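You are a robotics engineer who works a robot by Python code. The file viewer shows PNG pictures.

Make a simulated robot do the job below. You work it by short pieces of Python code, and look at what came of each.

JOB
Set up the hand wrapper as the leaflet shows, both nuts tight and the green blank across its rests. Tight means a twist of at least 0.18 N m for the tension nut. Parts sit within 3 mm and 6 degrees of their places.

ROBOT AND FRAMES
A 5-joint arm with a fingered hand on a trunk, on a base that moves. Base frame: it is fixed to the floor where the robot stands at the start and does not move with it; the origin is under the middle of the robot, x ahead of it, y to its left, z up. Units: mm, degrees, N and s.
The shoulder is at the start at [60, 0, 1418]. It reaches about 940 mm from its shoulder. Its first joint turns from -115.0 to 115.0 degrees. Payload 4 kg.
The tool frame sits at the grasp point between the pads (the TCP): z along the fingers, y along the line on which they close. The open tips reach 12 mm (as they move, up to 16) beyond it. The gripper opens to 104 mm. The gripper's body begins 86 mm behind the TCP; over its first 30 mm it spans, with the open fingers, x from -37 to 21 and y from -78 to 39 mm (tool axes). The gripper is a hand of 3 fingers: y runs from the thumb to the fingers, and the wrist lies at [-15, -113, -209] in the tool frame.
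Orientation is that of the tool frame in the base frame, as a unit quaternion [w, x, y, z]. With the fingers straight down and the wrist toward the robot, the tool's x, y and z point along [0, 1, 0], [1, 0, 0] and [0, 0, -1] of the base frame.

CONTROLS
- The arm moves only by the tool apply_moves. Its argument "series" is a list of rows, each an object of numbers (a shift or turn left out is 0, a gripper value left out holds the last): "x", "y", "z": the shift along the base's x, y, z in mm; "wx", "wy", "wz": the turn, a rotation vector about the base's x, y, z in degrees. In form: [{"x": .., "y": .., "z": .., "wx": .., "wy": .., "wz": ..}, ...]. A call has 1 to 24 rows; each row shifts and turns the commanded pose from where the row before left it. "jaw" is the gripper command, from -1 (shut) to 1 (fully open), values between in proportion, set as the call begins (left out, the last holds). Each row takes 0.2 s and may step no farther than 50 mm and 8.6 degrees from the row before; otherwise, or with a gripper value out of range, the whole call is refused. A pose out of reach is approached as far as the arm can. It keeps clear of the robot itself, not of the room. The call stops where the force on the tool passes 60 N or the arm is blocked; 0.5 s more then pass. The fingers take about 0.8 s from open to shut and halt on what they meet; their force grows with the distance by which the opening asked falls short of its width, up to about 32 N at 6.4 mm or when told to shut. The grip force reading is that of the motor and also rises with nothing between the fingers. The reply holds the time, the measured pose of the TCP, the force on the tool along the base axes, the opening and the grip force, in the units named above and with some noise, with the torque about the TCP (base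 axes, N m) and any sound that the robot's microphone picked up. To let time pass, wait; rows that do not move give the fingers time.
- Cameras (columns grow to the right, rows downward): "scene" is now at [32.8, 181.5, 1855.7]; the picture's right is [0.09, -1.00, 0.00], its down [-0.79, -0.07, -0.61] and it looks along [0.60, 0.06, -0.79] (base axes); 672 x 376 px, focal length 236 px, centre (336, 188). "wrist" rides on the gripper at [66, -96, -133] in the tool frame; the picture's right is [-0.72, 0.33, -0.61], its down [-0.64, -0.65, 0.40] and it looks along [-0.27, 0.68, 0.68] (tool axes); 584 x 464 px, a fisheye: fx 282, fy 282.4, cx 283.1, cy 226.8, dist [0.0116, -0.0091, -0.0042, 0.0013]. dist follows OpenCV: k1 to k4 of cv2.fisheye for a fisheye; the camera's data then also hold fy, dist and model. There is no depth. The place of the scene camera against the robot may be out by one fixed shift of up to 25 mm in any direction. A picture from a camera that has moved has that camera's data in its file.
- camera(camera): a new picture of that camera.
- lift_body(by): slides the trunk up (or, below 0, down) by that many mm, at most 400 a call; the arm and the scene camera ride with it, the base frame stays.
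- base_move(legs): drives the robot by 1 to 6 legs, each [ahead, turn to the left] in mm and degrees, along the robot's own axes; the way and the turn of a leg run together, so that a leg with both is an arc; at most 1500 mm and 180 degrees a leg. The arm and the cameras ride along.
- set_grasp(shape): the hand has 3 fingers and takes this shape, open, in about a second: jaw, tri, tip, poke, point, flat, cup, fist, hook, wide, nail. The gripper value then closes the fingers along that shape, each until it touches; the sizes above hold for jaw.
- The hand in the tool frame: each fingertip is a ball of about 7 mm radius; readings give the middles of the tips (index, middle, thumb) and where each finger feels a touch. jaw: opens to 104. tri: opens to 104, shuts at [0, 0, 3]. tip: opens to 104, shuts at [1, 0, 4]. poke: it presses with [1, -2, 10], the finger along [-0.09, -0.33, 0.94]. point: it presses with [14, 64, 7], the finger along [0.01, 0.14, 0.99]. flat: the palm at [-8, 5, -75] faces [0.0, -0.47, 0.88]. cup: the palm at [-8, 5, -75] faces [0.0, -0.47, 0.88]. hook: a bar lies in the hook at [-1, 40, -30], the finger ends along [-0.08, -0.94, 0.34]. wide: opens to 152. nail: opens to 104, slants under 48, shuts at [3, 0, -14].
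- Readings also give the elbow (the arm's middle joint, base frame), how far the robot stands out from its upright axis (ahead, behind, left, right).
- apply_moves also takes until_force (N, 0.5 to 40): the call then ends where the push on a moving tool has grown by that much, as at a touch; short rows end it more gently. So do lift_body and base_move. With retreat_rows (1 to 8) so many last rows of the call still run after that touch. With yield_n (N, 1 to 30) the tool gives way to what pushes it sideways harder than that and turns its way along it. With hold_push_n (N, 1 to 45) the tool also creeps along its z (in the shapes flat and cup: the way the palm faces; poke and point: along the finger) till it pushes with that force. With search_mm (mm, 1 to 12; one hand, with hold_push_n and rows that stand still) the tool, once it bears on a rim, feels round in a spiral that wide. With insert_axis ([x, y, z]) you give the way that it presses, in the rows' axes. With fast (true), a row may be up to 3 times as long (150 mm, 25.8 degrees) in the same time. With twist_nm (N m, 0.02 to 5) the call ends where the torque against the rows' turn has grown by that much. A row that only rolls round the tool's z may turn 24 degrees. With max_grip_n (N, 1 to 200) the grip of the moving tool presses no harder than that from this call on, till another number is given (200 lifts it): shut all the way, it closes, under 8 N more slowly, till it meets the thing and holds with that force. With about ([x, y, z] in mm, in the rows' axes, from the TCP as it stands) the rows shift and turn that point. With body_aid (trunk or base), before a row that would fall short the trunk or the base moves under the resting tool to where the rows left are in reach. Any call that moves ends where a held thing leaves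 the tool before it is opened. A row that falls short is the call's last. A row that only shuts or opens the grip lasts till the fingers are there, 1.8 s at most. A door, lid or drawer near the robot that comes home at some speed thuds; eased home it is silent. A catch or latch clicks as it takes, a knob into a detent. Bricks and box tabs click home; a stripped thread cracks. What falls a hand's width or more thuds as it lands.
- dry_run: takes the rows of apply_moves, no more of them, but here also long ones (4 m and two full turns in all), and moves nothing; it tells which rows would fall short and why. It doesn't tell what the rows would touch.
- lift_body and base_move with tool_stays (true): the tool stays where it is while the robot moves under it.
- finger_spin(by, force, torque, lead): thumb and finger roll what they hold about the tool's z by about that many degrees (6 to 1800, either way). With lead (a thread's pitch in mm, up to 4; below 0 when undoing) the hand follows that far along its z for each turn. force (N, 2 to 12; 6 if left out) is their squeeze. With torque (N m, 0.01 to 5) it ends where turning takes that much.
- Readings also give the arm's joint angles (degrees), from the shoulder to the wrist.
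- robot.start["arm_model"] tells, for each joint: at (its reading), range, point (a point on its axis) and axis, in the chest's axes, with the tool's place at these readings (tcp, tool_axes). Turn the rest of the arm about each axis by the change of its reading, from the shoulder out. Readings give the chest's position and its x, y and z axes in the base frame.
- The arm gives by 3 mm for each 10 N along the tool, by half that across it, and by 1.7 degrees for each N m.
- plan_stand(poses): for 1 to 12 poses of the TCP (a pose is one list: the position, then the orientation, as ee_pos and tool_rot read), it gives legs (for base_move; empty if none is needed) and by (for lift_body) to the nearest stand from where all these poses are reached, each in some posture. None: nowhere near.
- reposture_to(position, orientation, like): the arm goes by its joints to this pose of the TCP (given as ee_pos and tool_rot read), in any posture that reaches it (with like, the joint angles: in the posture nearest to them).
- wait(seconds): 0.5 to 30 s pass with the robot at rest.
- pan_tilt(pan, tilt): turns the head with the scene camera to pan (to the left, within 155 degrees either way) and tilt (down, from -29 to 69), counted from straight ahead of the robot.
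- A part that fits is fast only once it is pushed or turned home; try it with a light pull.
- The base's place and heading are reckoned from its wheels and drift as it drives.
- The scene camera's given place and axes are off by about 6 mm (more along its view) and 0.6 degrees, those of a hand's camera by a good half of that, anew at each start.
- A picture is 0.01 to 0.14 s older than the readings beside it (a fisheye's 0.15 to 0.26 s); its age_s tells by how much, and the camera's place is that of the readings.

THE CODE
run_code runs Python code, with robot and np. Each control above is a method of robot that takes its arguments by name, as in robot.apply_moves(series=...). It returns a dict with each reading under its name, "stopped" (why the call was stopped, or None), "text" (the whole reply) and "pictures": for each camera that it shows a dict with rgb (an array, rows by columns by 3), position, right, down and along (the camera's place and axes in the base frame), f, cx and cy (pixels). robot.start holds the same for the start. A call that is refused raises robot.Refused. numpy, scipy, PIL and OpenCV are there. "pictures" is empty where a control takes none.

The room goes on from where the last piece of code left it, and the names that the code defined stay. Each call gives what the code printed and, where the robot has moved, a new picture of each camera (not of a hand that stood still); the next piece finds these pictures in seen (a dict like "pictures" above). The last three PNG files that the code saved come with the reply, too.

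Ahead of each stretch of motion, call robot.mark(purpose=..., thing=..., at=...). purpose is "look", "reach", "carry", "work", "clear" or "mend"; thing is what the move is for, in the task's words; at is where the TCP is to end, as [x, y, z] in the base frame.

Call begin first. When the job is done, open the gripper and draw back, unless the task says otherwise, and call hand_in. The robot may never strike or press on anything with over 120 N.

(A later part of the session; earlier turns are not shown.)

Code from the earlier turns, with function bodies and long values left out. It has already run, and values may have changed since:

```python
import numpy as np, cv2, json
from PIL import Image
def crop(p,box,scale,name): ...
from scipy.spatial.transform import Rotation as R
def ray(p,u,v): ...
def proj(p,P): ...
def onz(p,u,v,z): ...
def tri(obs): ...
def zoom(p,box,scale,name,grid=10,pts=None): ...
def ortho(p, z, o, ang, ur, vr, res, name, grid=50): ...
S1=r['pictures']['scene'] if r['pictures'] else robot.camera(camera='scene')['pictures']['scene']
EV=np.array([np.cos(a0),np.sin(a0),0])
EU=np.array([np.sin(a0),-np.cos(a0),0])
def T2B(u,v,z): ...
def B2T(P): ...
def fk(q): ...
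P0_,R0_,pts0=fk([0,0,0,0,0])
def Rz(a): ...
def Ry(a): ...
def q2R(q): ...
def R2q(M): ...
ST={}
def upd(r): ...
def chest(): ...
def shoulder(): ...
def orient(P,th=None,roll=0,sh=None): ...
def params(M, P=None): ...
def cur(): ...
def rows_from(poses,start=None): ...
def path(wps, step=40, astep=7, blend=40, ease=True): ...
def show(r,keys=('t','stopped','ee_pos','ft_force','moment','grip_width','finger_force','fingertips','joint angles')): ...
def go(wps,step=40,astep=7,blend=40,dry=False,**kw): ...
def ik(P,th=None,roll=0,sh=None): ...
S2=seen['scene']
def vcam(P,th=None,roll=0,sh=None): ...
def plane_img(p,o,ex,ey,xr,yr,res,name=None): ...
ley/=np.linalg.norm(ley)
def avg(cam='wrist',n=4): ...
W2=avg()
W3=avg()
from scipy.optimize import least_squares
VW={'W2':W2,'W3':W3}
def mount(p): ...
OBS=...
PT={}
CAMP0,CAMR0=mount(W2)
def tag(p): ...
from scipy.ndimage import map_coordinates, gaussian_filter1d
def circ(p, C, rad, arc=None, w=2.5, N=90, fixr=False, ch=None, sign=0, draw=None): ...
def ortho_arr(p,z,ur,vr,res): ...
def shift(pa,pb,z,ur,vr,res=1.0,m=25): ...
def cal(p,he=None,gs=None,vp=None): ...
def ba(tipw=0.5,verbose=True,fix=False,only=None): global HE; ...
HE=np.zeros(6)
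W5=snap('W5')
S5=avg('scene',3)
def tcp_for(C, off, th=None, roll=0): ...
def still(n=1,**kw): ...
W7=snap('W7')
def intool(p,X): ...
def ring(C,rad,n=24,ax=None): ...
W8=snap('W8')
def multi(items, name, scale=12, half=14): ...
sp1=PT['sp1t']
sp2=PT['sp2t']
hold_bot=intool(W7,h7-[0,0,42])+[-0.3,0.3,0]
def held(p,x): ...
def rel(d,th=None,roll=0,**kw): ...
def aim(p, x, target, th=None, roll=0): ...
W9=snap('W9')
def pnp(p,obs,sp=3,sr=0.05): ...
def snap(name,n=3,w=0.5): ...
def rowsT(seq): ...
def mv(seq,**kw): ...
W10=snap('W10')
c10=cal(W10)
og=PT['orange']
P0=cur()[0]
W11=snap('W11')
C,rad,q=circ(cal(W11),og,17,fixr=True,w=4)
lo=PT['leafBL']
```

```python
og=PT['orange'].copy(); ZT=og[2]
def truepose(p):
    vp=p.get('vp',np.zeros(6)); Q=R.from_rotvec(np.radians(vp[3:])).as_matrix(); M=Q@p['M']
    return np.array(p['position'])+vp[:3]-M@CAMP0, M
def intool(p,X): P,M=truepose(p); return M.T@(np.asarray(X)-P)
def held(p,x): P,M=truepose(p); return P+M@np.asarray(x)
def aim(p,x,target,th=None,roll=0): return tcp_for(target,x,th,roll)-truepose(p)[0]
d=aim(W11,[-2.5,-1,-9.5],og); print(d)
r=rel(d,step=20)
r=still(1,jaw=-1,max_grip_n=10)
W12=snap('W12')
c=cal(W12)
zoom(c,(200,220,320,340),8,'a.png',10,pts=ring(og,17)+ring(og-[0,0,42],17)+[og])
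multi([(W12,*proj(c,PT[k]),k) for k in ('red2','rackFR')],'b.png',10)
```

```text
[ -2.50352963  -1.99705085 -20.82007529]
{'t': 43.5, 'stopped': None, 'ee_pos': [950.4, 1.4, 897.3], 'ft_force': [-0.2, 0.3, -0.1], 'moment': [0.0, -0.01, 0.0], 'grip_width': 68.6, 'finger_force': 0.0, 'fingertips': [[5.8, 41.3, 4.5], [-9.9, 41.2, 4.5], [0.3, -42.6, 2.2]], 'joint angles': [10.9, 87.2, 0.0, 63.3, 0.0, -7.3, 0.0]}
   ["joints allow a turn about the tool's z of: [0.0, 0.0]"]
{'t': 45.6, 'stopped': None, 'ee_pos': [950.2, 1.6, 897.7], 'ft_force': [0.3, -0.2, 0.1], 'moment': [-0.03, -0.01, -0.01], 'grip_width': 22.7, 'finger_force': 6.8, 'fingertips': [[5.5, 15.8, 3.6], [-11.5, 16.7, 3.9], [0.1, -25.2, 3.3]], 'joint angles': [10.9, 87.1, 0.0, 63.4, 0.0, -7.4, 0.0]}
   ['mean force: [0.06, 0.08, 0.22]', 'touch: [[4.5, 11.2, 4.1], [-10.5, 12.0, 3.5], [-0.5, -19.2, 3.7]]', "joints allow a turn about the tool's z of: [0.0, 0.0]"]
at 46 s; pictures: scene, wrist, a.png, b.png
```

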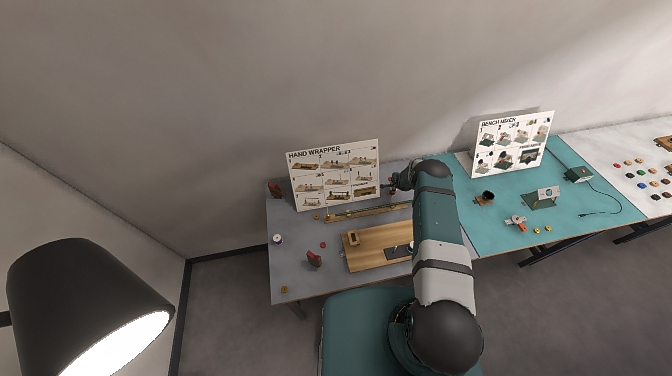

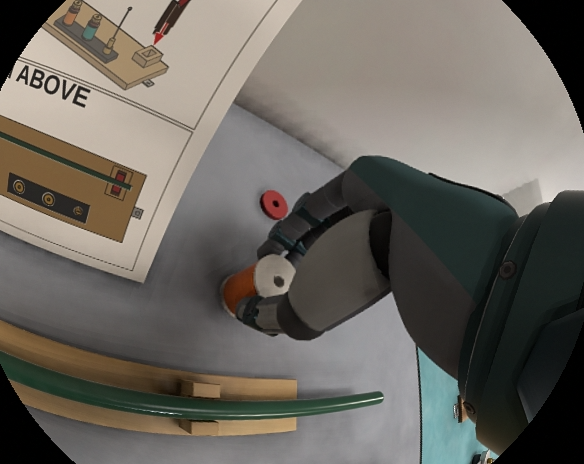

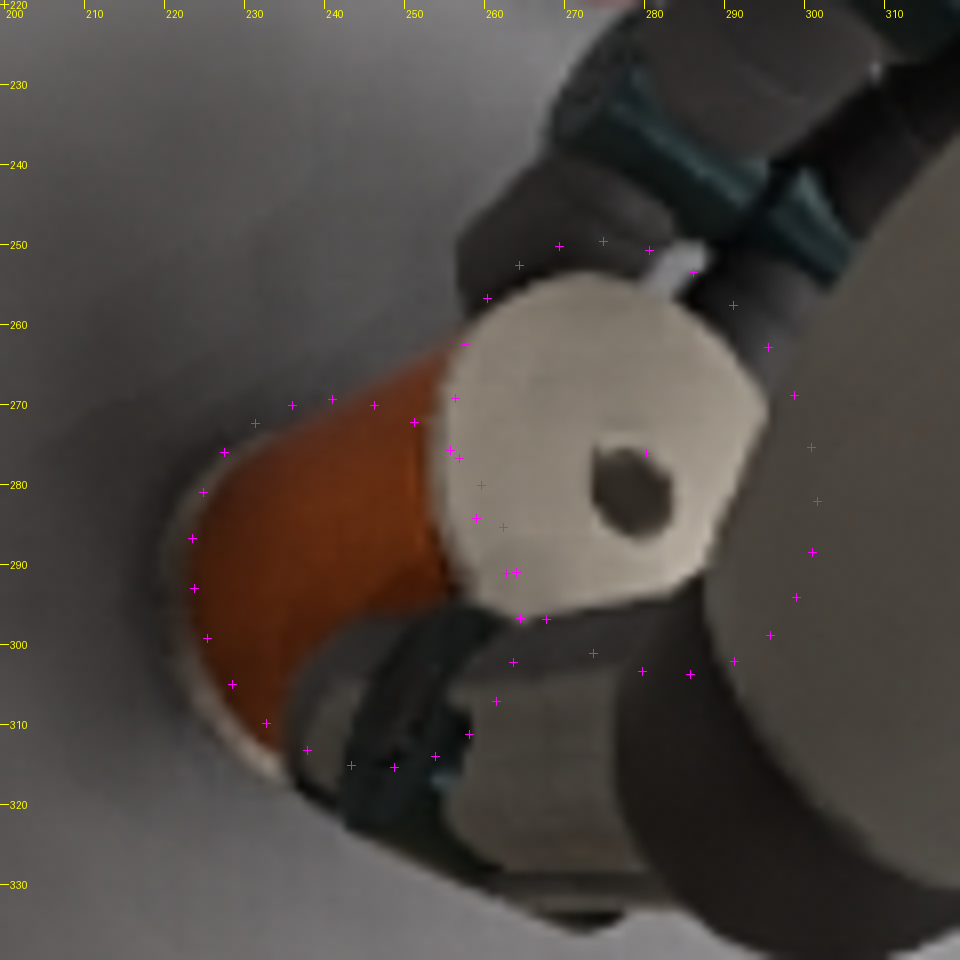

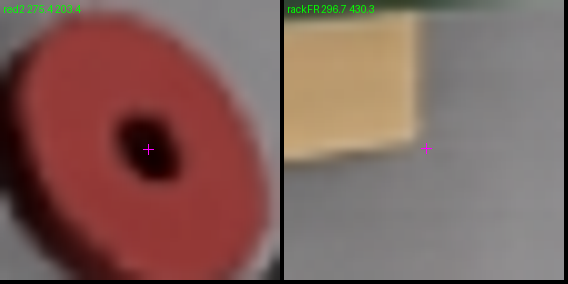

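```python
OBS['red2']['W12']=(275.4,203.3); OBS['rackFR']['W12']=(295.8,429.6)
W12['vp']=pnp(W12,{k:OBS[k]['W12'] for k in ('red2','rackFR')},0.55,0.07)[0]
h=onz(cal(W12),278.5,281.0,ZT); hold_top=intool(W12,h); hold_bot=intool(W12,h-[0,0,42]); print(hold_top,hold_bot)
sp1=PT['sp1t'].copy(); sp2=PT['sp2t'].copy()
P=tcp_for(sp1+[0,0,7],hold_bot); print(ik(P),ik(P+[0,0,20]))
robot.mark(purpose='carry',thing='orange spool',at=tcp_for(PT['sp1b'],hold_bot).tolist())
P0=cur()[0]
r=go([(P0+[0,0,70],None,0),(P+T2B(20,90,25),None,0),(P+[0,0,14],None,0),(P,None,0)],blend=40)
W13=snap('W13'); c=cal(W13)
zoom(c,(200,220,320,340),8,'a.png',10,pts=ring(held(W13,hold_top),17)+ring(held(W13,hold_bot),17)+[held(W13,hold_top)])
multi([(W13,*proj(c,PT[k]),k) for k in ('plBL','plFL','sp1b','sLoFR','sLoFL','sLiFR','sLiBL','rackFR')],'b.png',10)
```

```text
[-3.33306697 -3.57665073 -8.07419561] [-3.37584312 -3.48481984 33.92568221]
[  7.9  60.1 140.7 -57.9   0. ] [  7.9  55.9 143.2 -56.1   0. ]
{'t': 49.7, 'stopped': None, 'ee_pos': [635.3, -77.6, 999.6], 'ft_force': [0.2, 0.3, -0.9], 'moment': [0.05, -0.01, -0.02], 'grip_width': 22.7, 'finger_force': 10.2, 'fingertips': [[5.7, 15.7, 4.4], [-11.5, 16.7, 3.9], [0.3, -24.3, 3.1]], 'joint angles': [14.0, 60.1, 0.0, 140.5, 0.0, -57.7, -0.5]}
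   ['touch: [[5.1, 10.4, 3.8], [-10.6, 12.9, 4.1], [-0.8, -19.4, 2.9]]', "joints allow a turn about the tool's z of: [0.0, 0.0]"]
at 50 s; pictures: scene, wrist, a.png, b.png
```

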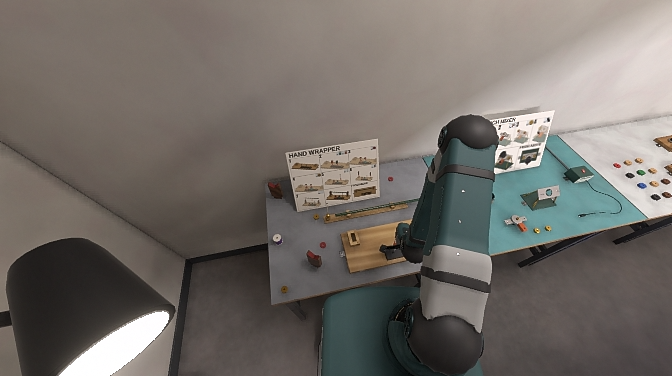

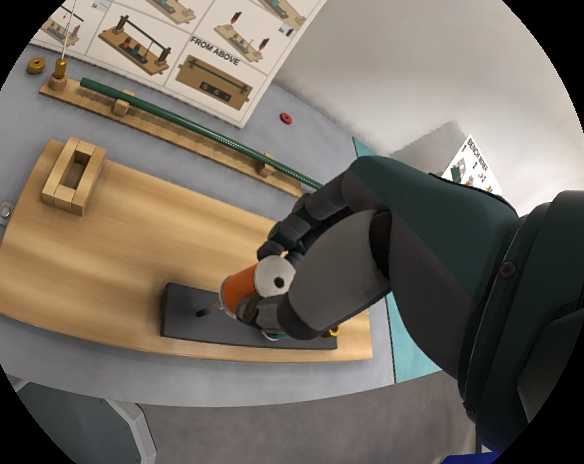

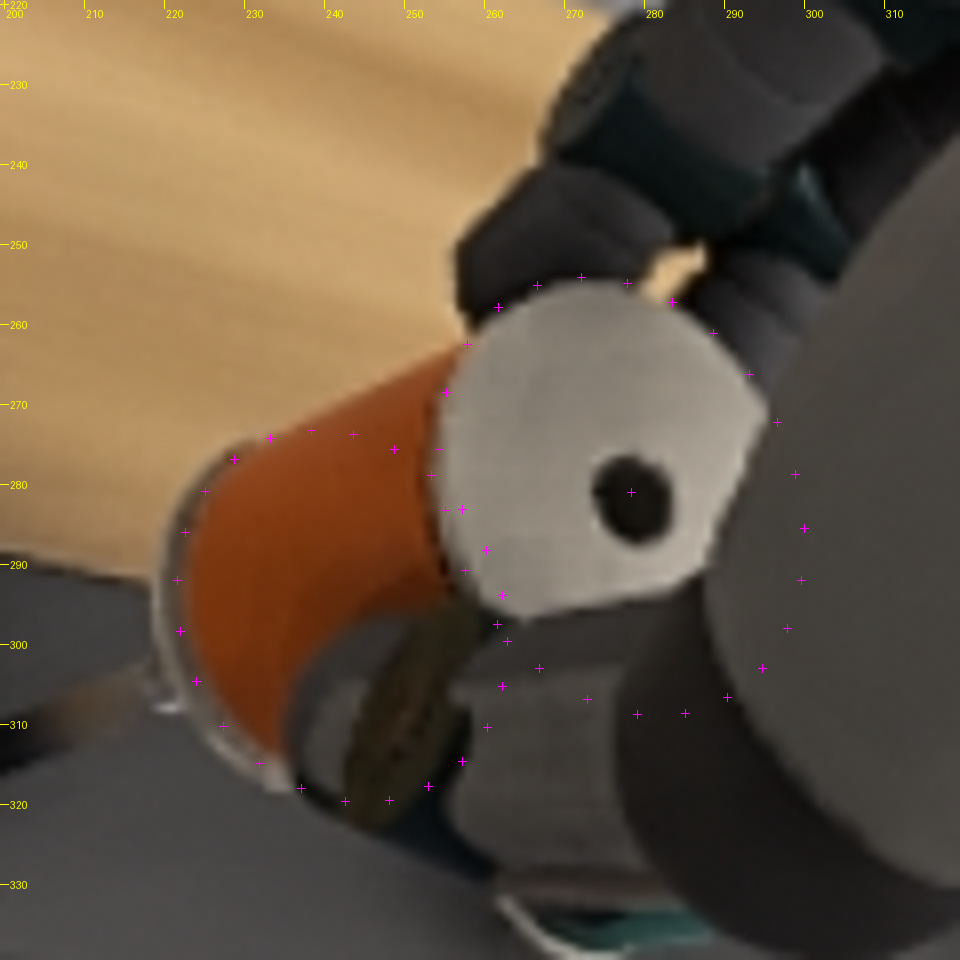

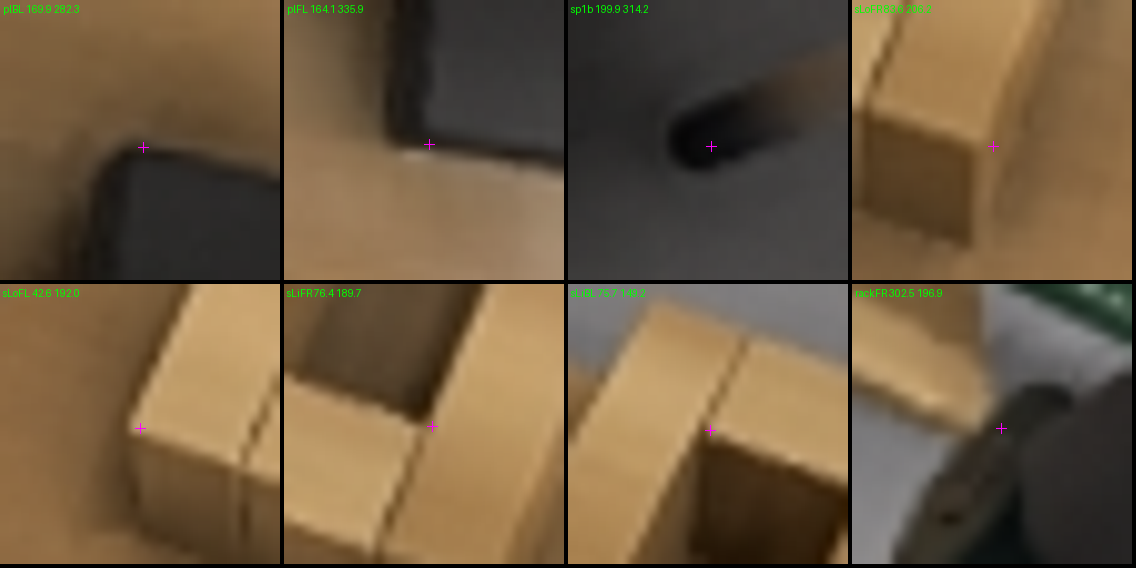

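```python
def edge_fit(p,C,rad,angs,w=4,ax=None,pick='outer',thr=6):
    # outer silhouette of a level ring at C: returns world edge points
    im=np.asarray(p['rgb'],float); E=[]
    for a in angs:
        D=np.cos(np.radians(a))*EU+np.sin(np.radians(a))*EV
        t=np.linspace(-w,w,81); uv=proj(p,C+D*(rad+t)[:,None])
        pr=np.stack([map_coordinates(im[...,c],[uv[:,1],uv[:,0]],order=3) for c in range(3)],-1)
        g=np.linalg.norm(np.gradient(gaussian_filter1d(pr,2,axis=0),t,axis=0),axis=1)
        pk=[j for j in range(2,79) if g[j]>=g[j-1] and g[j]>g[j+1] and g[j]>max(thr,0.35*g.max())]
        if pk: E.append((a,t[pk[-1]],[round(t[j],1) for j in pk]))
    return E
obs13={'plBL':(168.9,282.4),'plFL':(163.2,336.0),'sp1b':(198.8,313.7),'sLoFR':(82.7,205.8),'sLoFL':(41.5,191.9),'sLiFR':(75.6,189.6),'sLiBL':(75.2,149.4)}
W13['vp'],e=pnp(W13,obs13,0.55,0.07); print(B2T(W13['vp'][:3]).round(2),e.round(1))
for k,uv in obs13.items(): OBS[k]['W13']=uv
h7=onz(cal(W7),279.6,277.1,ZT); tb=intool(W7,h7-[0,0,42])
for nm,p,x in (('teal W9',W9,tb),('teal W8',W8,tb),('orange W13',W13,hold_bot),('orange W12',W12,hold_bot)):
    az=np.degrees(np.arctan2(*(B2T(truepose(p)[1][:,1])[[1,0]])))
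    print(nm,[(a,e[2]) for a,e in [(round(e[0]-az),e) for e in edge_fit(cal(p),held(p,x),17,az+np.arange(45,200,15))]])
print(B2T(held(W13,hold_bot)).round(2),B2T(sp1).round(2))
```

```text
[0.61 0.01 0.19] [ 0.  -0.2 -0.1 -0.1  0.2  0.4  0.1  0.3  0.3 -0.  -0.1  0.  -0.2 -0.3]
teal W9 [(45, [np.float64(0.4)]), (60, [np.float64(-0.3)]), (75, [np.float64(0.2)]), (90, [np.float64(-2.0), np.float64(-1.0), np.float64(0.3)]), (105, [np.float64(-2.5), np.float64(-1.6), np.float64(-0.2)]), (120, [np.float64(-0.2), np.float64(1.0)]), (135, [np.float64(-0.6), np.float64(1.3)]), (150, [np.float64(-0.2), np.float64(1.1)]), (165, [np.float64(-2.6)]), (180, [np.float64(-2.4), np.float64(-0.6), np.float64(0.6)]), (195, [np.float64(-0.5), np.float64(1.2)])]
teal W8 [(45, [np.float64(0.4)]), (60, [np.float64(-0.2)]), (75, [np.float64(0.2)]), (90, [np.float64(-2.0), np.float64(0.2)]), (105, [np.float64(-2.5), np.float64(-1.6), np.float64(0.1)]), (120, [np.float64(0.1)]), (135, [np.float64(-0.6), np.float64(1.3)]), (150, [np.float64(-3.1), np.float64(-0.2), np.float64(2.1), np.float64(3.6)]), (165, [np.float64(-2.6)]), (180, [np.float64(-2.3), np.float64(-0.6), np.float64(0.5)]), (195, [np.float64(-0.4), np.float64(1.2)])]
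orange W13 [(45, [np.float64(0.7)]), (60, [np.float64(0.1)]), (75, [np.float64(0.9)]), (90, [np.float64(-1.0), np.float64(-0.2), np.float64(1.4)]), (105, [np.float64(-0.5), np.float64(1.4)]), (120, [np.float64(1.4), np.float64(2.5)]), (135, [np.float64(-0.7), np.float64(1.0), np.float64(2.4)]), (150, [np.float64(-1.3), np.float64(1.8), np.float64(2.7), np.float64(3.7)]), (165, [np.float64(-1.2), np.float64(0.9), np.float64(2.0)]), (180, [np.float64(-1.4), np.float64(1.5)]), (195, [np.float64(-0.9), np.float64(0.8)])]
orange W12 [(45, [np.float64(-0.1), np.float64(0.8), np.float64(3.6)]), (60, [np.float64(-0.4), np.float64(0.7)]), (75, [np.float64(-0.5), np.float64(1.1), np.float64(2.7)]), (90, [np.float64(-0.7), np.float64(1.3)]), (105, [np.float64(-0.9), np.float64(1.8), np.float64(3.2)]), (120, [np.float64(-2.3), np.float64(-1.2), np.float64(0.8), np.float64(3.4)]), (135, [np.float64(-2.9), np.float64(-1.6), np.float64(0.9), np.float64(2.3), np.float64(3.7)]), (150, [np.float64(-1.5), np.float64(1.1)]), (165, [np.float64(-1.4), np.float64(0.6)]), (180, [np.float64(-1.6), np.float64(0.5)]), (195, [np.float64(-0.9), np.float64(0.8)])]
[425.42 476.42 966.38] [422.27 474.68 958.83]
at 50 s; pictures: none, as the robot has not moved
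```

```python
hb=hold_bot+[1.0,-0.5,0]
d=B2T(sp1-held(W13,hb)); print(d, params(truepose(W13)[1]))
r=mv([(d[0],d[1],-2),(0,0,-2)]+[(0,0,-2.5)]*3+[(0,0,-4)]*3,until_force=3)
```

```text
[-2.03419696 -1.73064344 -7.53781455] (np.float64(142.82767806533485), np.float64(-0.35202525121703515), np.float64(7.732456428922236))
{'t': 52.5, 'stopped': "stopped in row 8: the force on the tool changed by as much as was asked; the commanded pose now lies on the row's line, as far along as the tool got", 'ee_pos': [632.2, -78.3, 979.1], 'ft_force': [2.6, -0.5, -0.6], 'moment': [0.03, -0.08, 0.02], 'grip_width': 22.7, 'finger_force': 10.0, 'fingertips': [[5.7, 15.7, 4.4], [-9.7, 17.2, 3.9], [1.5, -23.9, 3.0]], 'joint angles': [13.8, 64.7, 0.0, 138.4, 0.0, -60.3, -0.3]}
   ['touch: [[5.4, 12.1, 4.0], [-9.1, 11.7, 4.1], [0.9, -18.7, 3.3]]', "joints allow a turn about the tool's z of: [0.0, 0.0]", "stopped in row 8: the force on the tool changed by as much as was asked; the commanded pose now lies on the row's line, as far along as the tool got"]
at 53 s; pictures: scene, wrist
```

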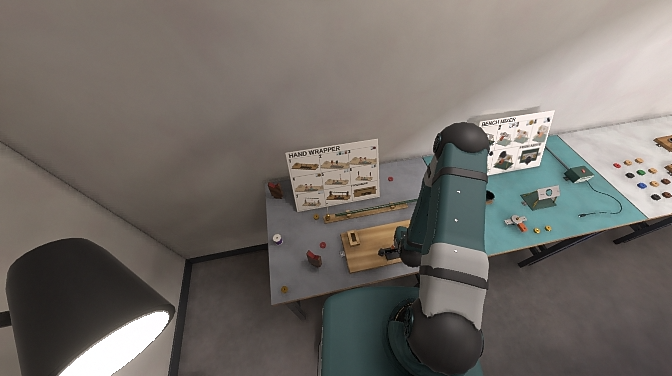

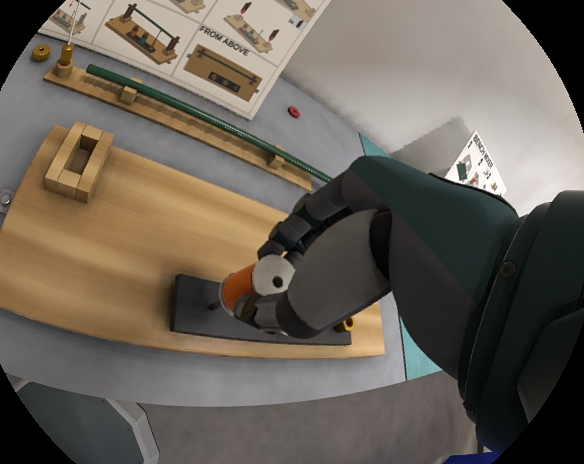

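```python
dd=B2T([1.0,-0.2,0])
r=mv([(dd[0],dd[1],-3)]+[(0,0,-8)]*5+[(0,0,-4),(0,0,-3)]+[(0,0,-2)]*4,until_force=4)
W14=snap('W14'); print(ST['ft_force'],B2T(held(W14,hb)).round(1))
c=cal(W14)
multi([(W14,*proj(c,PT[k]),k) for k in ('plBL','plFL','sLoFR','sLoFL','sLiFR','sLiBL','red2','nut1')],'b.png',10)
zoom(W14,(150,220,400,380),4,'a.png',10)
```

```text
{'t': 55.6, 'stopped': "stopped in row 10: the force on the tool changed by as much as was asked; the commanded pose now lies on the row's line, as far along as the tool got", 'ee_pos': [633.4, -76.6, 930.9], 'ft_force': [0.8, 1.3, -1.1], 'moment': [-0.01, -0.02, 0.02], 'grip_width': 23.8, 'finger_force': 9.9, 'fingertips': [[5.7, 15.7, 4.4], [-11.1, 16.8, 4.3], [1.3, -24.2, 3.2]], 'joint angles': [13.8, 73.8, 0.0, 131.2, 0.0, -62.1, -0.3]}
   ['touch: [[4.9, 11.1, 4.0], [-10.2, 11.9, 3.6], [-1.2, -19.7, 3.0]]', "joints allow a turn about the tool's z of: [0.0, 0.0]", "stopped in row 10: the force on the tool changed by as much as was asked; the commanded pose now lies on the row's line, as far along as the tool got"]
[0.7, 1.8, 0.4] [421.1 474.8 897.1]
at 56 s; pictures: scene, wrist, b.png, a.png
```

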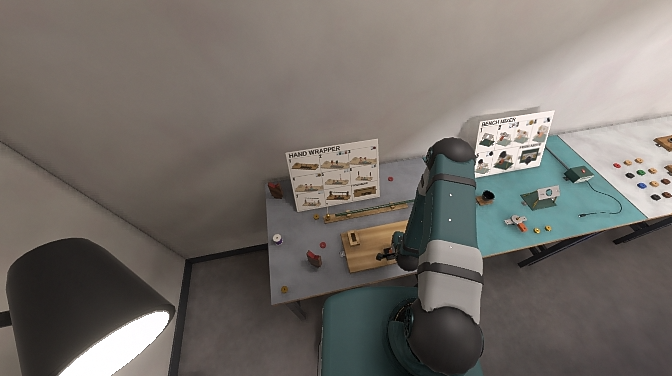

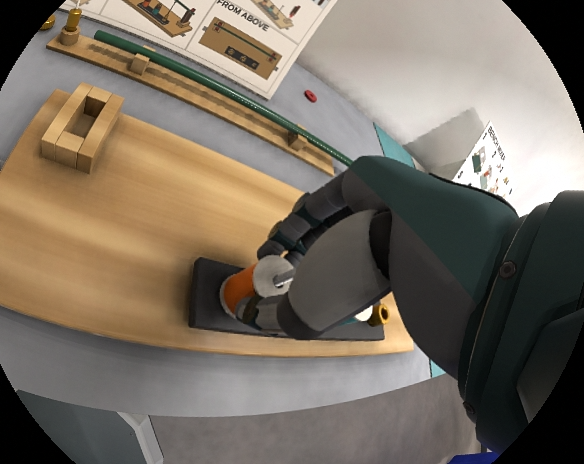

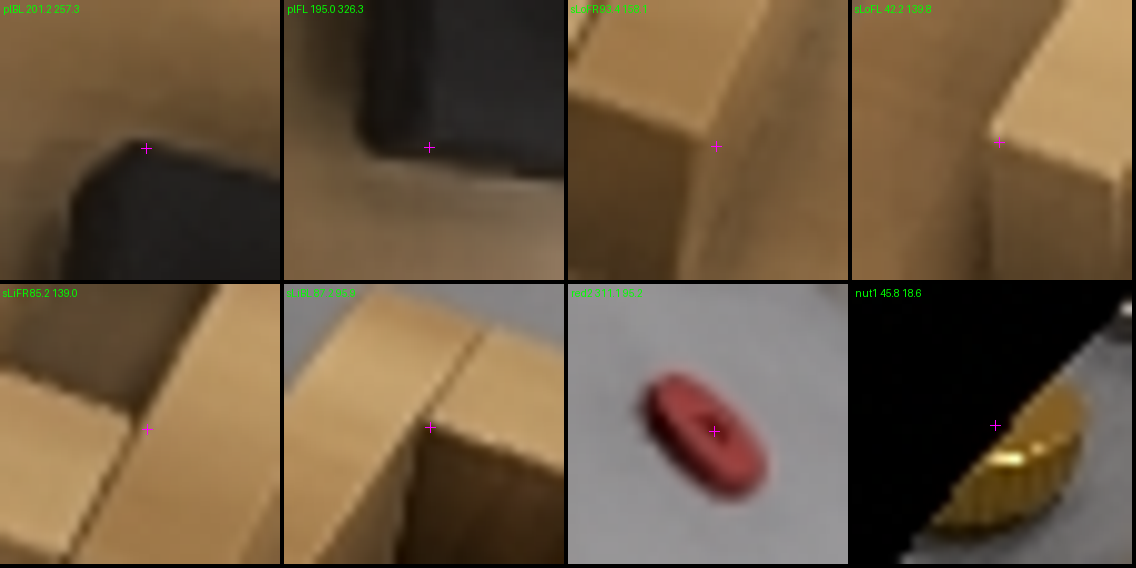

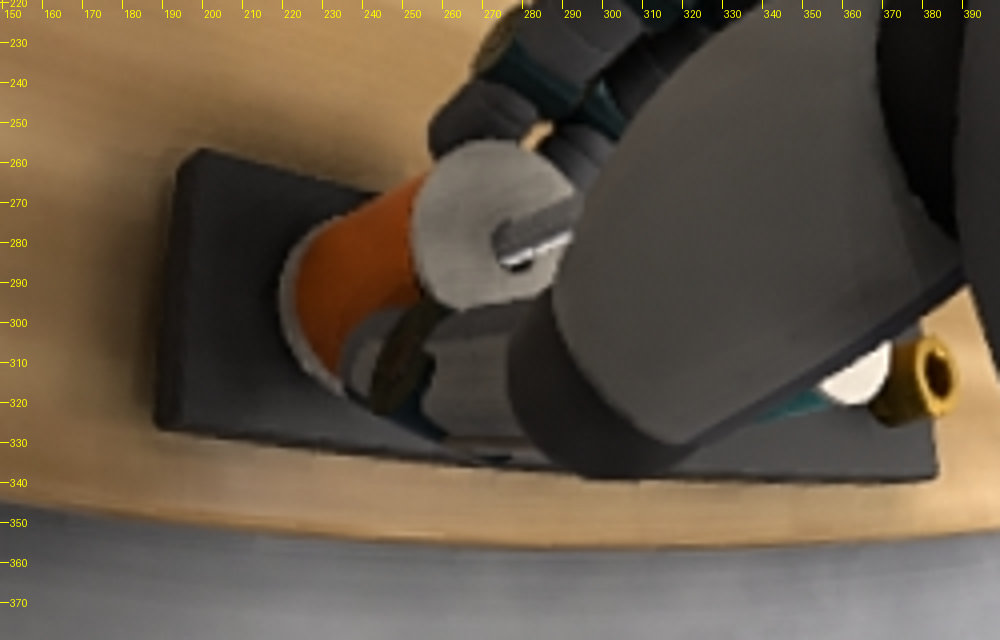

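```python
r=mv([(0,0.3,-2)]+[(0,0,-1.5)]*4,until_force=3.5)
```

```text
{'t': 57.5, 'stopped': "stopped in row 4: the force on the tool changed by as much as was asked; the commanded pose now lies on the row's line, as far along as the tool got", 'ee_pos': [634.1, -77.2, 928.1], 'ft_force': [0.5, 0.8, 1.6], 'moment': [0.02, 0.03, -0.01], 'grip_width': 24.2, 'finger_force': 10.2, 'fingertips': [[5.7, 15.7, 4.4], [-11.1, 16.8, 4.3], [1.3, -25.3, 2.7]], 'joint angles': [13.8, 74.3, 0.0, 130.6, 0.0, -62.0, -0.3]}
   ['touch: [[5.1, 11.2, 4.2], [-10.1, 11.4, 4.2], [-1.0, -19.4, 2.5]]', "joints allow a turn about the tool's z of: [0.0, 0.0]", "stopped in row 4: the force on the tool changed by as much as was asked; the commanded pose now lies on the row's line, as far along as the tool got"]
at 58 s; pictures: scene, wrist
```

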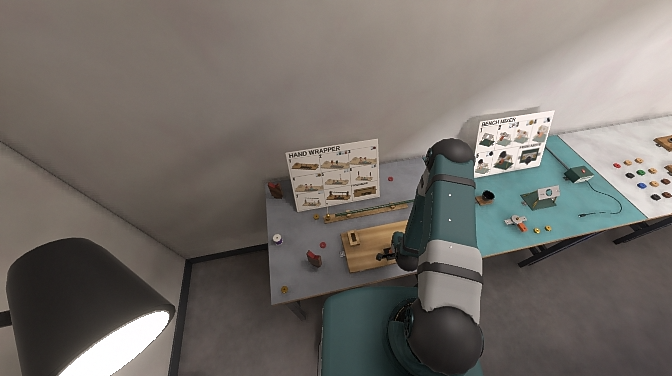

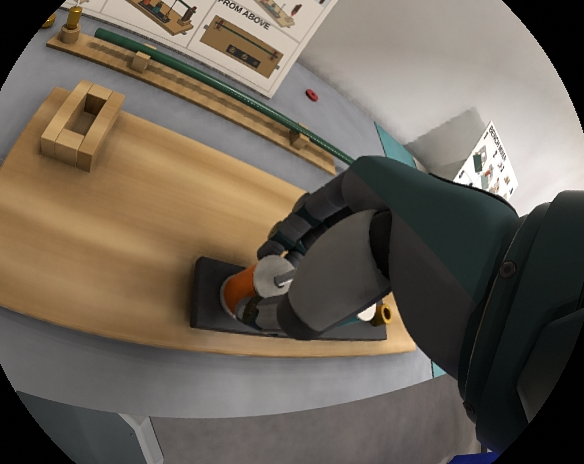

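```python
S6=avg('scene',6)
zoom(S6,(255,165,365,300),8,'a.png',10)
w1=onz(cal(W3),32.2,332.3,867.5); print('washer1',B2T(w1))
for k in ('purple','nut1','red2','leafBL','sLoFL','sLoBL','boardBL','rackFL'): print(k,proj(S6,PT[k]).round(1))
zoom(S2,(300,230,330,262),24,'b.png',5); zoom(S1,(355,150,385,185),24,'c.png',5)
```

```text
washer1 [139.04656103 583.3908448  867.5       ]
purple [275.4 235.7]
nut1 [315.4 214. ]
red2 [390.7 175.9]
leafBL [296.1 209.9]
sLoFL [350.8 243.2]
sLoBL [346.9 228.9]
boardBL [340.3 231.2]
rackFL [324.1 221. ]
at 58 s; pictures: a.png, b.png, c.png
```

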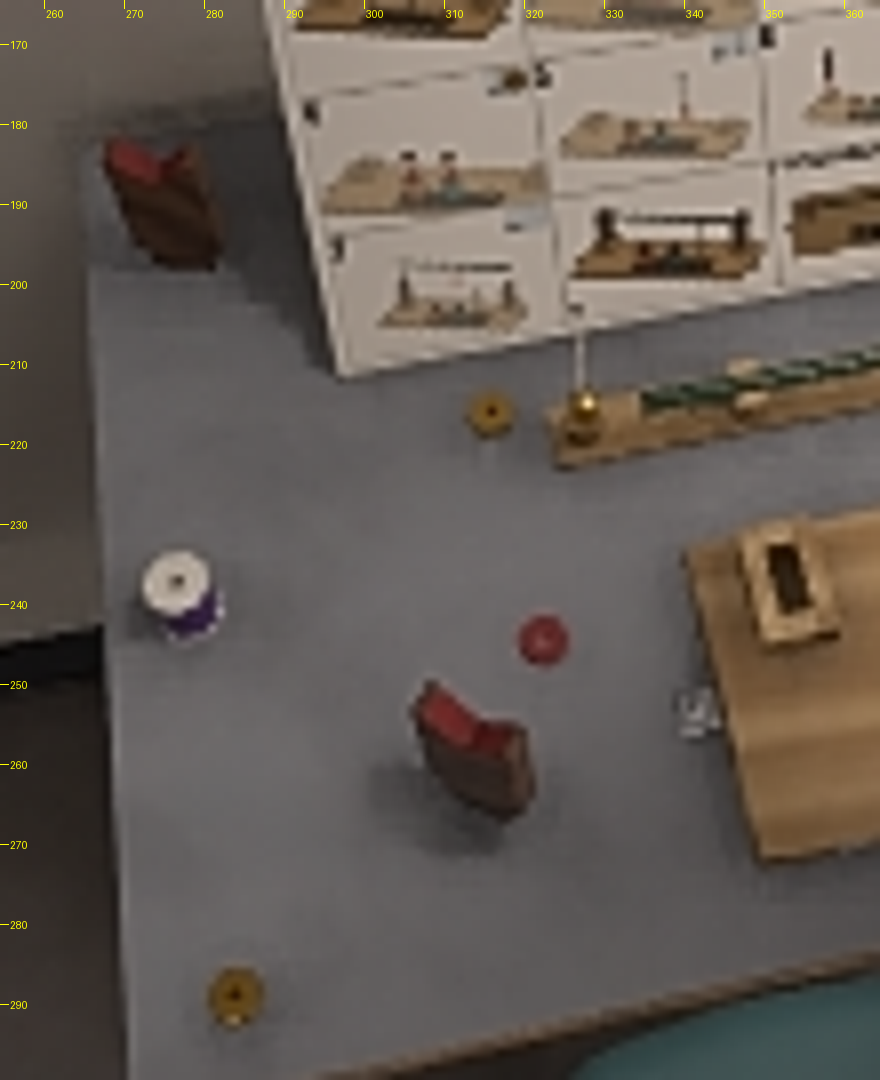

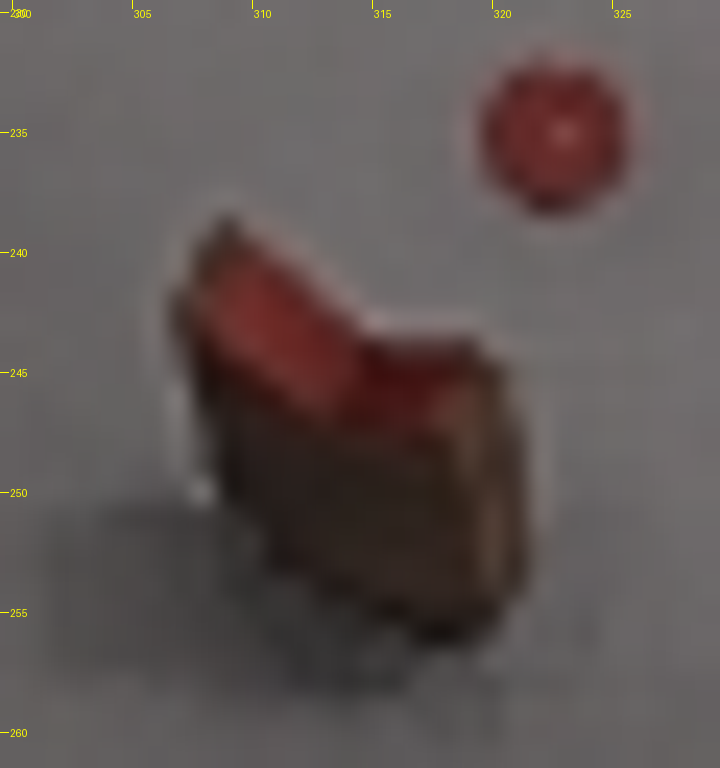

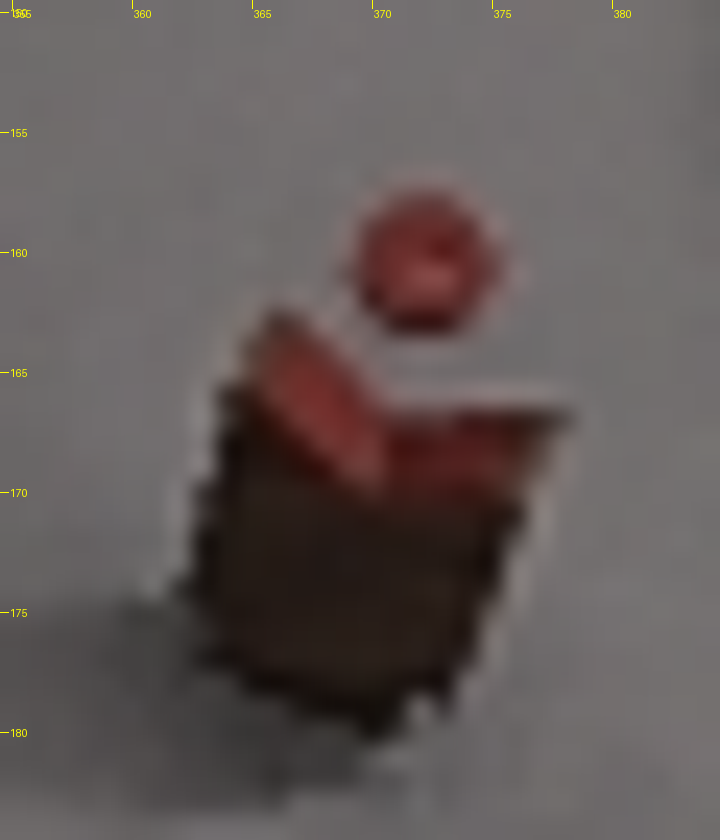

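```python
def scal(p,obs,planar=False,sp=12,sr=0.6):
    def mk(x):
        q=dict(p); Q=R.from_rotvec(np.radians(x[3:6])).as_matrix(); q['position']=np.array(p['position'])+x[:3]
        for k in ('right','down','along'): q[k]=Q@np.array(p[k])
        return q
    f=lambda x:np.r_[np.concatenate([(proj(mk(x),X)-uv)/0.3 for X,uv in obs]),x[:3]/sp,x[3:]/sr]
    so=least_squares(f,np.zeros(6),loss='soft_l1'); print(so.x.round(2),(so.fun[:-6]*0.3).round(1)); return mk(so.x)
S6c=scal(S6,[(PT['purple'],(276.6,237.1)),(PT['nut1'],(315.8,215.8)),(PT['leafBL'],(296.8,211.8)),(w1,(322.4,244.4)),(PT['boardBL'],(340,233.3)),(PT['rackFL'],(324.2,222.8)),(PT['red2'],(390.6,178.4))])
S1c=scal(S1,[(PT['purple'],(329.8,154.8)),(PT['nut1'],(363,135)),(PT['leafBL'],(343.3,131.5)),(w1,(372.2,160.3)),(PT['boardBL'],(388.3,150.2)),(PT['red2'],(431.7,96)),(PT['orange'],(437.5,104.3))])
for nm,a,b in [('near L',(307.3,251.4),(365,164)),('near R',(319.2,257),(377,168))]:
    X,e=tri([(S6c,*a),(S1c,*b)]); print(nm,B2T(X).round(1),e)
for nm,a,b in [('far L',(268.3,183),(115.5,50.3)),('far R',(278.8,184.3),(128,68))]:
    X,e=tri([(S6c,*a),(cal(W3),*b)]); print(nm,B2T(X).round(1),e)
print('nut2',B2T(onz(S6c,283.8,288.6,874)))
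for z in (965,975): print([B2T(onz(S6c,*a,z)).round(1) for a in [(307.3,251.4),(319.2,257)]])
v=vcam(w1+[0,0,2]); print('cam at washer grasp',B2T(v['position']+orient(w1)[0]@HE[:3]).round(0))
```

```text
[ 1.86 -4.89 19.43  0.07  0.02  0.46] [-0.3  0.1 -0.   0.1 -0.  -0.1  0.1  0.   0.2 -0.3  0.1  0.1 -0.1  0.1]
[ 5.94  1.36 26.35  0.16  0.09 -0.18] [-0.  -0.1 -0.4 -0.2 -0.3  0.2  0.4  0.2  0.1 -0.7  0.2  0.1 -0.1  0.1]
near L [ 72.9 527.7 969.1] [[-0.0, -0.1], [0.1, 0.1]]
near R [114.6 494.7 973.3] [[-0.1, -0.2], [0.1, 0.2]]
far L [-58.1 890.  977.9] [[-0.0, 0.1], [0.3, -0.1]]
far R [ -9.6 871.8 979.8] [[0.1, -0.2], [-0.6, 0.1]]
nut2 [-44.61051075 432.84270725 874.        ]
[array([ 72.8, 528.8, 965. ]), array([114.8, 496.7, 965. ])]
[array([ 73.2, 525. , 975. ]), array([114.8, 493.2, 975. ])]
cam at washer grasp [ 111.  475. 1005.]
at 58 s; pictures: none, as the robot has not moved
```

```python
from scipy.optimize import brentq
def level_th(roll,tilt=0):
    # pitch at which the pinch axis (tool y) dips by tilt degrees toward the fingers
    return brentq(lambda th:(Ry(th)@Rz(roll)@R0_)[2,1]+np.sin(np.radians(tilt)),91,179.9 if abs(roll)<90 else 269)
for roll in (-40,-30,-20,-10,0,10,20,30,40):
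    th=level_th(roll); P=w1+[0,0,-8]; M,az=orient(P,th,roll)
    cam=B2T(P+M@(CAMP0+HE[:3])); mid=B2T(P+M@[20,-50,-135.]); body=B2T(P+M@[24,-40,-100.])
    print(roll,round(th,1),'lean',np.degrees(np.arcsin(M[2,0])).round(1),'yaw',np.degrees(np.arctan2(-B2T(M[:,1])[0],B2T(M[:,1])[1])).round(1),'cam',cam.round(0),'root',mid.round(0),'body',body.round(0),'dist horn',np.linalg.norm(cam-[114.7,494,978]).round(0),np.linalg.norm(cam-[73,527,978]).round(0),ik(P,th,roll))
a=Image.fromarray(S5['rgb']).crop((255,185,315,240)).resize((960,880),Image.BICUBIC); a.save('a.png')
```

```text
-40 135.5 lean -26.8 yaw 52.0 cam [143. 435. 954.] root [130. 491. 971.] body [130. 506. 938.] dist horn 70.0 118.0 [ 55.5  85.6 107.8 -58.  -40. ]
-30 139.0 lean -19.2 yaw 43.8 cam [131. 445. 968.] root [128. 504. 980.] body [127. 516. 946.] dist horn 52.0 101.0 [ 54.6  83.8 107.5 -52.4 -30. ]
-20 141.3 lean -12.4 yaw 35.2 cam [122. 456. 979.] root [128. 515. 987.] body [125. 525. 952.] dist horn 39.0 86.0 [ 53.7  82.9 107.1 -48.7 -20. ]
-10 142.6 lean -6.1 yaw 26.4 cam [115. 466. 988.] root [131. 523. 992.] body [126. 532. 956.] dist horn 30.0 75.0 [ 52.9  82.5 106.8 -46.8 -10. ]
0 143.0 lean -0.0 yaw 17.6 cam [111. 475. 995.] root [135. 530. 994.] body [128. 538. 959.] dist horn 26.0 66.0 [ 52.   82.6 106.8 -46.4   0. ]
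10 142.6 lean 6.1 yaw 8.9 cam [ 109.  483. 1001.] root [141. 533. 996.] body [132. 542. 961.] dist horn 26.0 61.0 [ 51.2  83.1 107.  -47.5  10. ]
20 141.3 lean 12.4 yaw 0.3 cam [ 110.  489. 1005.] root [149. 533. 996.] body [137. 543. 962.] dist horn 28.0 60.0 [ 50.5  84.1 107.3 -50.1  20. ]
30 139.0 lean 19.2 yaw -8.0 cam [ 114.  492. 1007.] root [157. 530. 994.] body [144. 542. 962.] dist horn 29.0 62.0 [ 50.   85.7 107.6 -54.3  30. ]
40 135.5 lean 26.8 yaw -15.8 cam [ 121.  491. 1008.] root [167. 524. 989.] body [151. 538. 960.] dist horn 30.0 67.0 [ 49.5  88.2 107.5 -60.3  40. ]
at 58 s; pictures: a.png
```

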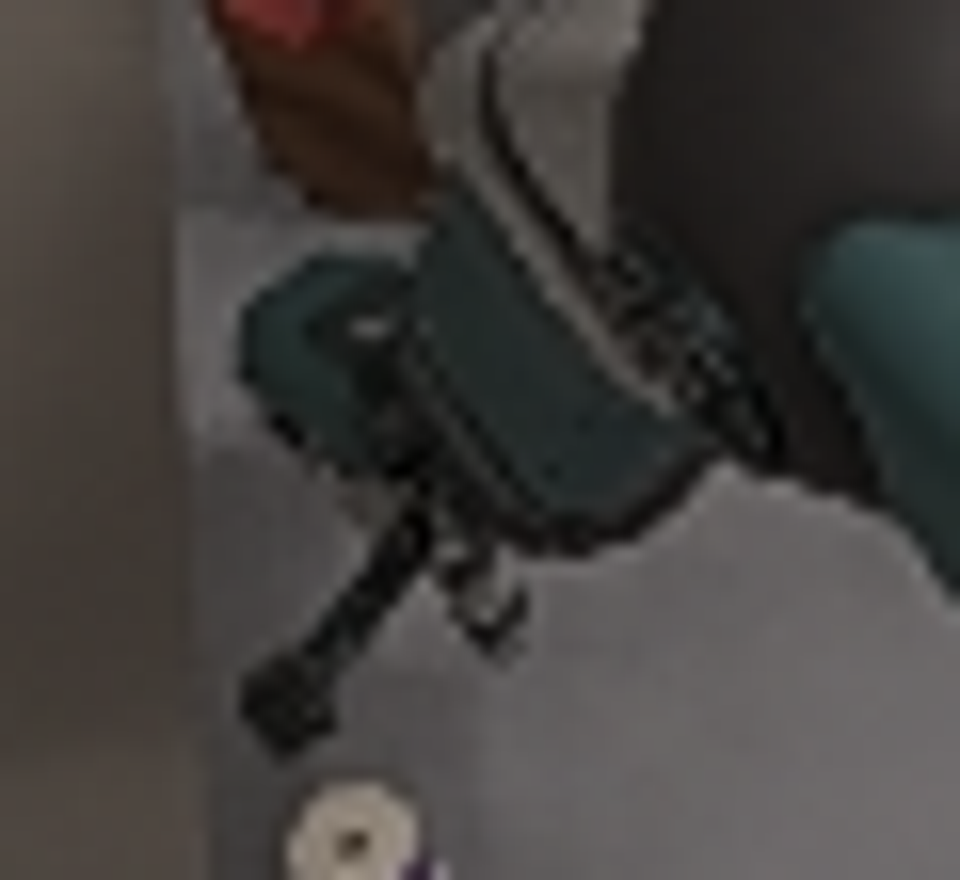

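```python
dpos=S6c['position']-S6['position']; dR=np.array([S6c[k] for k in ('right','down','along')]).T@np.array([S6[k] for k in ('right','down','along')])
def sfix(p):
    q=dict(p); q['position']=np.array(p['position'])+dpos
    for k in ('right','down','along'): q[k]=dR@np.array(p[k])
    return q
def totool(p,P,M):
    q=dict(p); q['position']=M.T@(p['position']-P)
    for k in ('right','down','along'): q[k]=M.T@p[k]
    return q
A=totool(sfix(S2),W2['P'],W2['M']); B=totool(sfix(S5),W5['P'],W5['M']); Cc=totool(S6c,*cur())
ims=[]
for q in (A,B,Cc):
    u,v=proj(q,CAMP0+HE[:3]); box=(int(u)-12,int(v)-20,int(u)+28,int(v)+20)
    zoom(q,box,10,'t.png',5,pts=[CAMP0+HE[:3],[0,0,0]]); ims.append(Image.open('t.png').copy())
o=Image.new('RGB',(1200,400)); [o.paste(im,(400*i,0)) for i,im in enumerate(ims)]; o.save('a.png')
print([(q['position']/np.linalg.norm(q['position'])).round(2) for q in (A,B,Cc)])
```

```text
[array([ 0.15, -0.51, -0.85]), array([ 0.12, -0.5 , -0.86]), array([ 0.13, -0.39, -0.91])]
at 58 s; pictures: t.png, a.png
```

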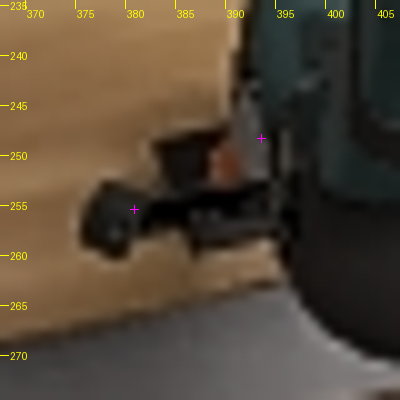

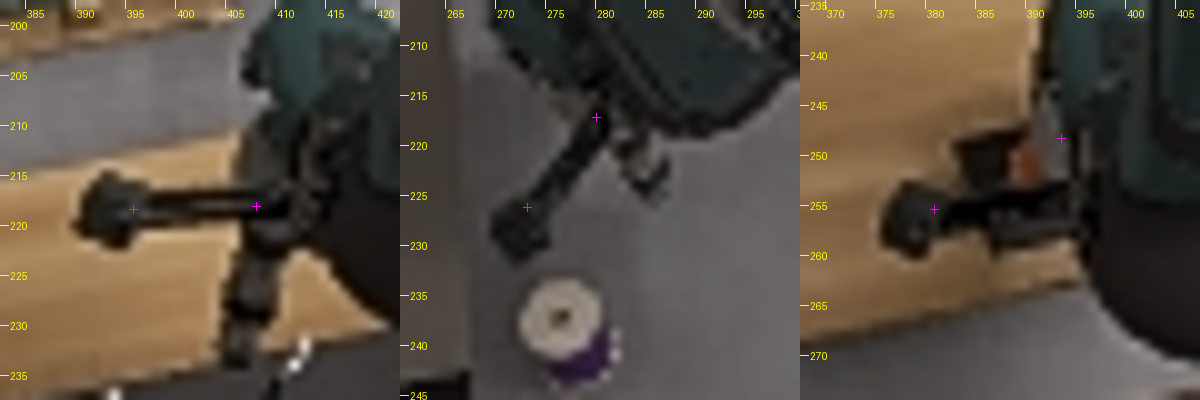

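```python
for k,uv in {'plBL':(200.6,256.6),'plFL':(194.3,327.2),'sLoFR':(92.3,157.4),'sLoFL':(41.3,139.0),'sLiFR':(83.9,137.9),'sLiBL':(86.3,95.2),'red2':(310.9,95.0)}.items(): OBS[k]['W14']=uv
robot.mark(purpose='clear',thing='orange spool',at=(cur()[0]+[0,0,70]).tolist())
r=still(1,jaw=0.3)
P0=cur()[0]
robot.mark(purpose='reach',thing='red washer',at=w1.tolist())
r=go([(P0+[0,0,70],None,0),(T2B(200,575,1000),level_th(10),10)],blend=30)
r=upd(robot.set_grasp(shape='nail')); show(r)
W15=snap('W15'); c=cal(W15)
zoom(c,(0,150,330,464),3.3,'a.png',10,pts=[w1,T2B(73,527,977),T2B(114.7,494,977)]+[held(W15,t) for t in W15['tips']])
```

```text
{'t': 59.1, 'stopped': None, 'ee_pos': [634.2, -77.2, 927.6], 'ft_force': [0.4, 0.4, 0.7], 'moment': [0.0, 0.01, -0.03], 'grip_width': 68.0, 'finger_force': 0.0, 'fingertips': [[5.3, 40.6, 4.5], [-10.9, 41.0, 4.4], [-0.5, -42.4, 3.2]], 'joint angles': [13.8, 74.4, 0.0, 130.6, 0.0, -62.1, -0.3]}
   ['mean force: [0.02, 0.3, 0.39]', "joints allow a turn about the tool's z of: [0.0, 0.0]"]
{'t': 61.5, 'stopped': None, 'ee_pos': [586.7, 163.2, 999.1], 'ft_force': [0.0, -0.2, -0.3], 'moment': [-0.02, 0.02, -0.01], 'grip_width': 68.2, 'finger_force': 0.0, 'fingertips': [[5.3, 40.6, 4.5], [-10.9, 41.0, 4.4], [-0.5, -42.4, 3.2]], 'joint angles': [-22.1, 58.9, 0.0, 129.9, 0.0, -46.2, 10.2]}
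   ["joints allow a turn about the tool's z of: [0.0, 0.0]"]
{'t': 62.4, 'stopped': None, 'ee_pos': [585.7, 161.8, 998.6], 'ft_force': [0.0, -0.5, 1.0], 'moment': [0.0, 0.01, -0.01], 'grip_width': 98.7, 'finger_force': 0.1, 'fingertips': [[-0.1, 57.9, 2.4], [-10.2, -4.1, -41.6], [-0.1, -59.0, 2.3]], 'joint angles': [-22.1, 58.9, 0.0, 129.9, 0.0, -46.2, 10.2]}
at 63 s; pictures: scene, wrist, a.png
```

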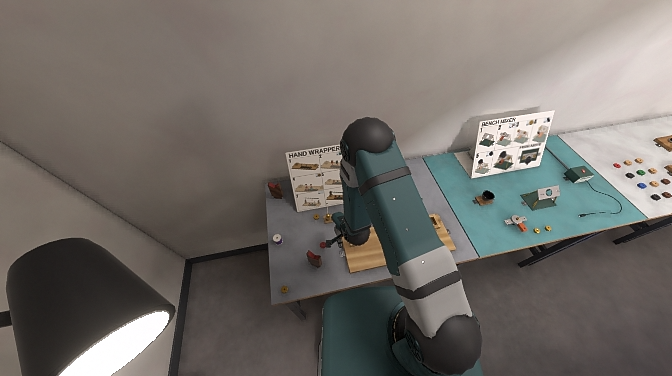

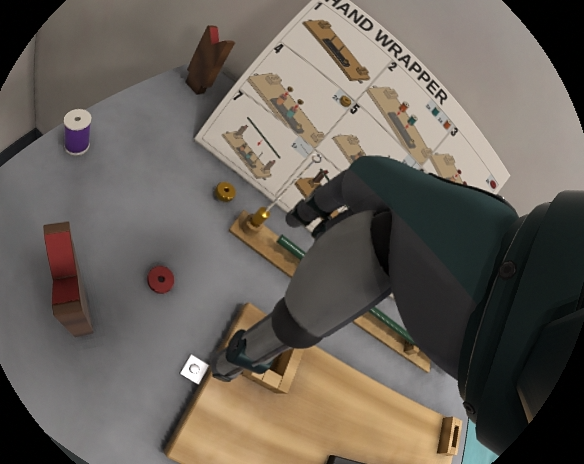

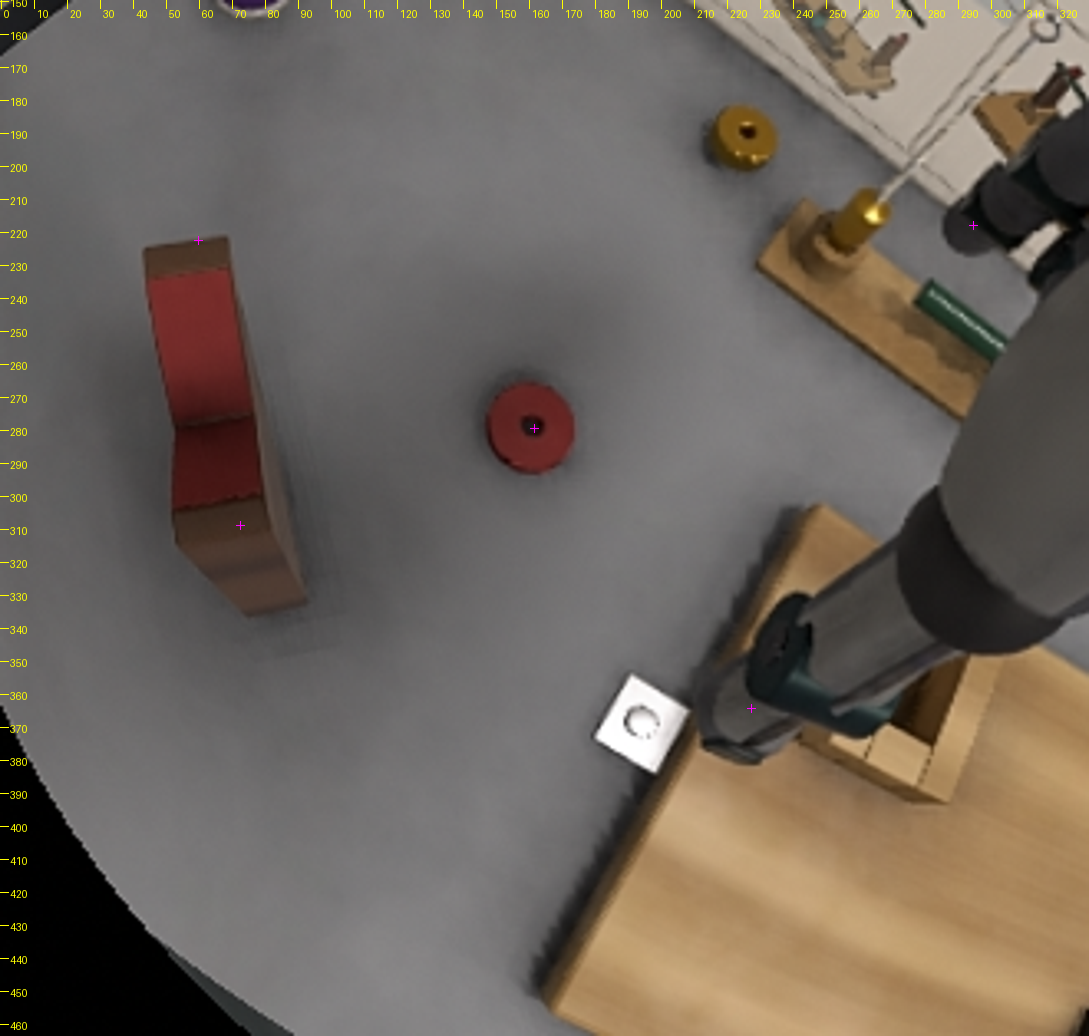

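```python
PT['w1']=w1
multi([(W15,*proj(c,PT[k]),k) for k in ('w1','nut1','purple','leafBL','rackFL','boardBL','sLoFR','rackFR')],'a.png',10)
zoom(W15,(175,15,250,105),11,'b.png',10)
zoom(W15,(30,210,110,345),8,'c.png',10)
```

```text
at 63 s; pictures: a.png, b.png, c.png
```

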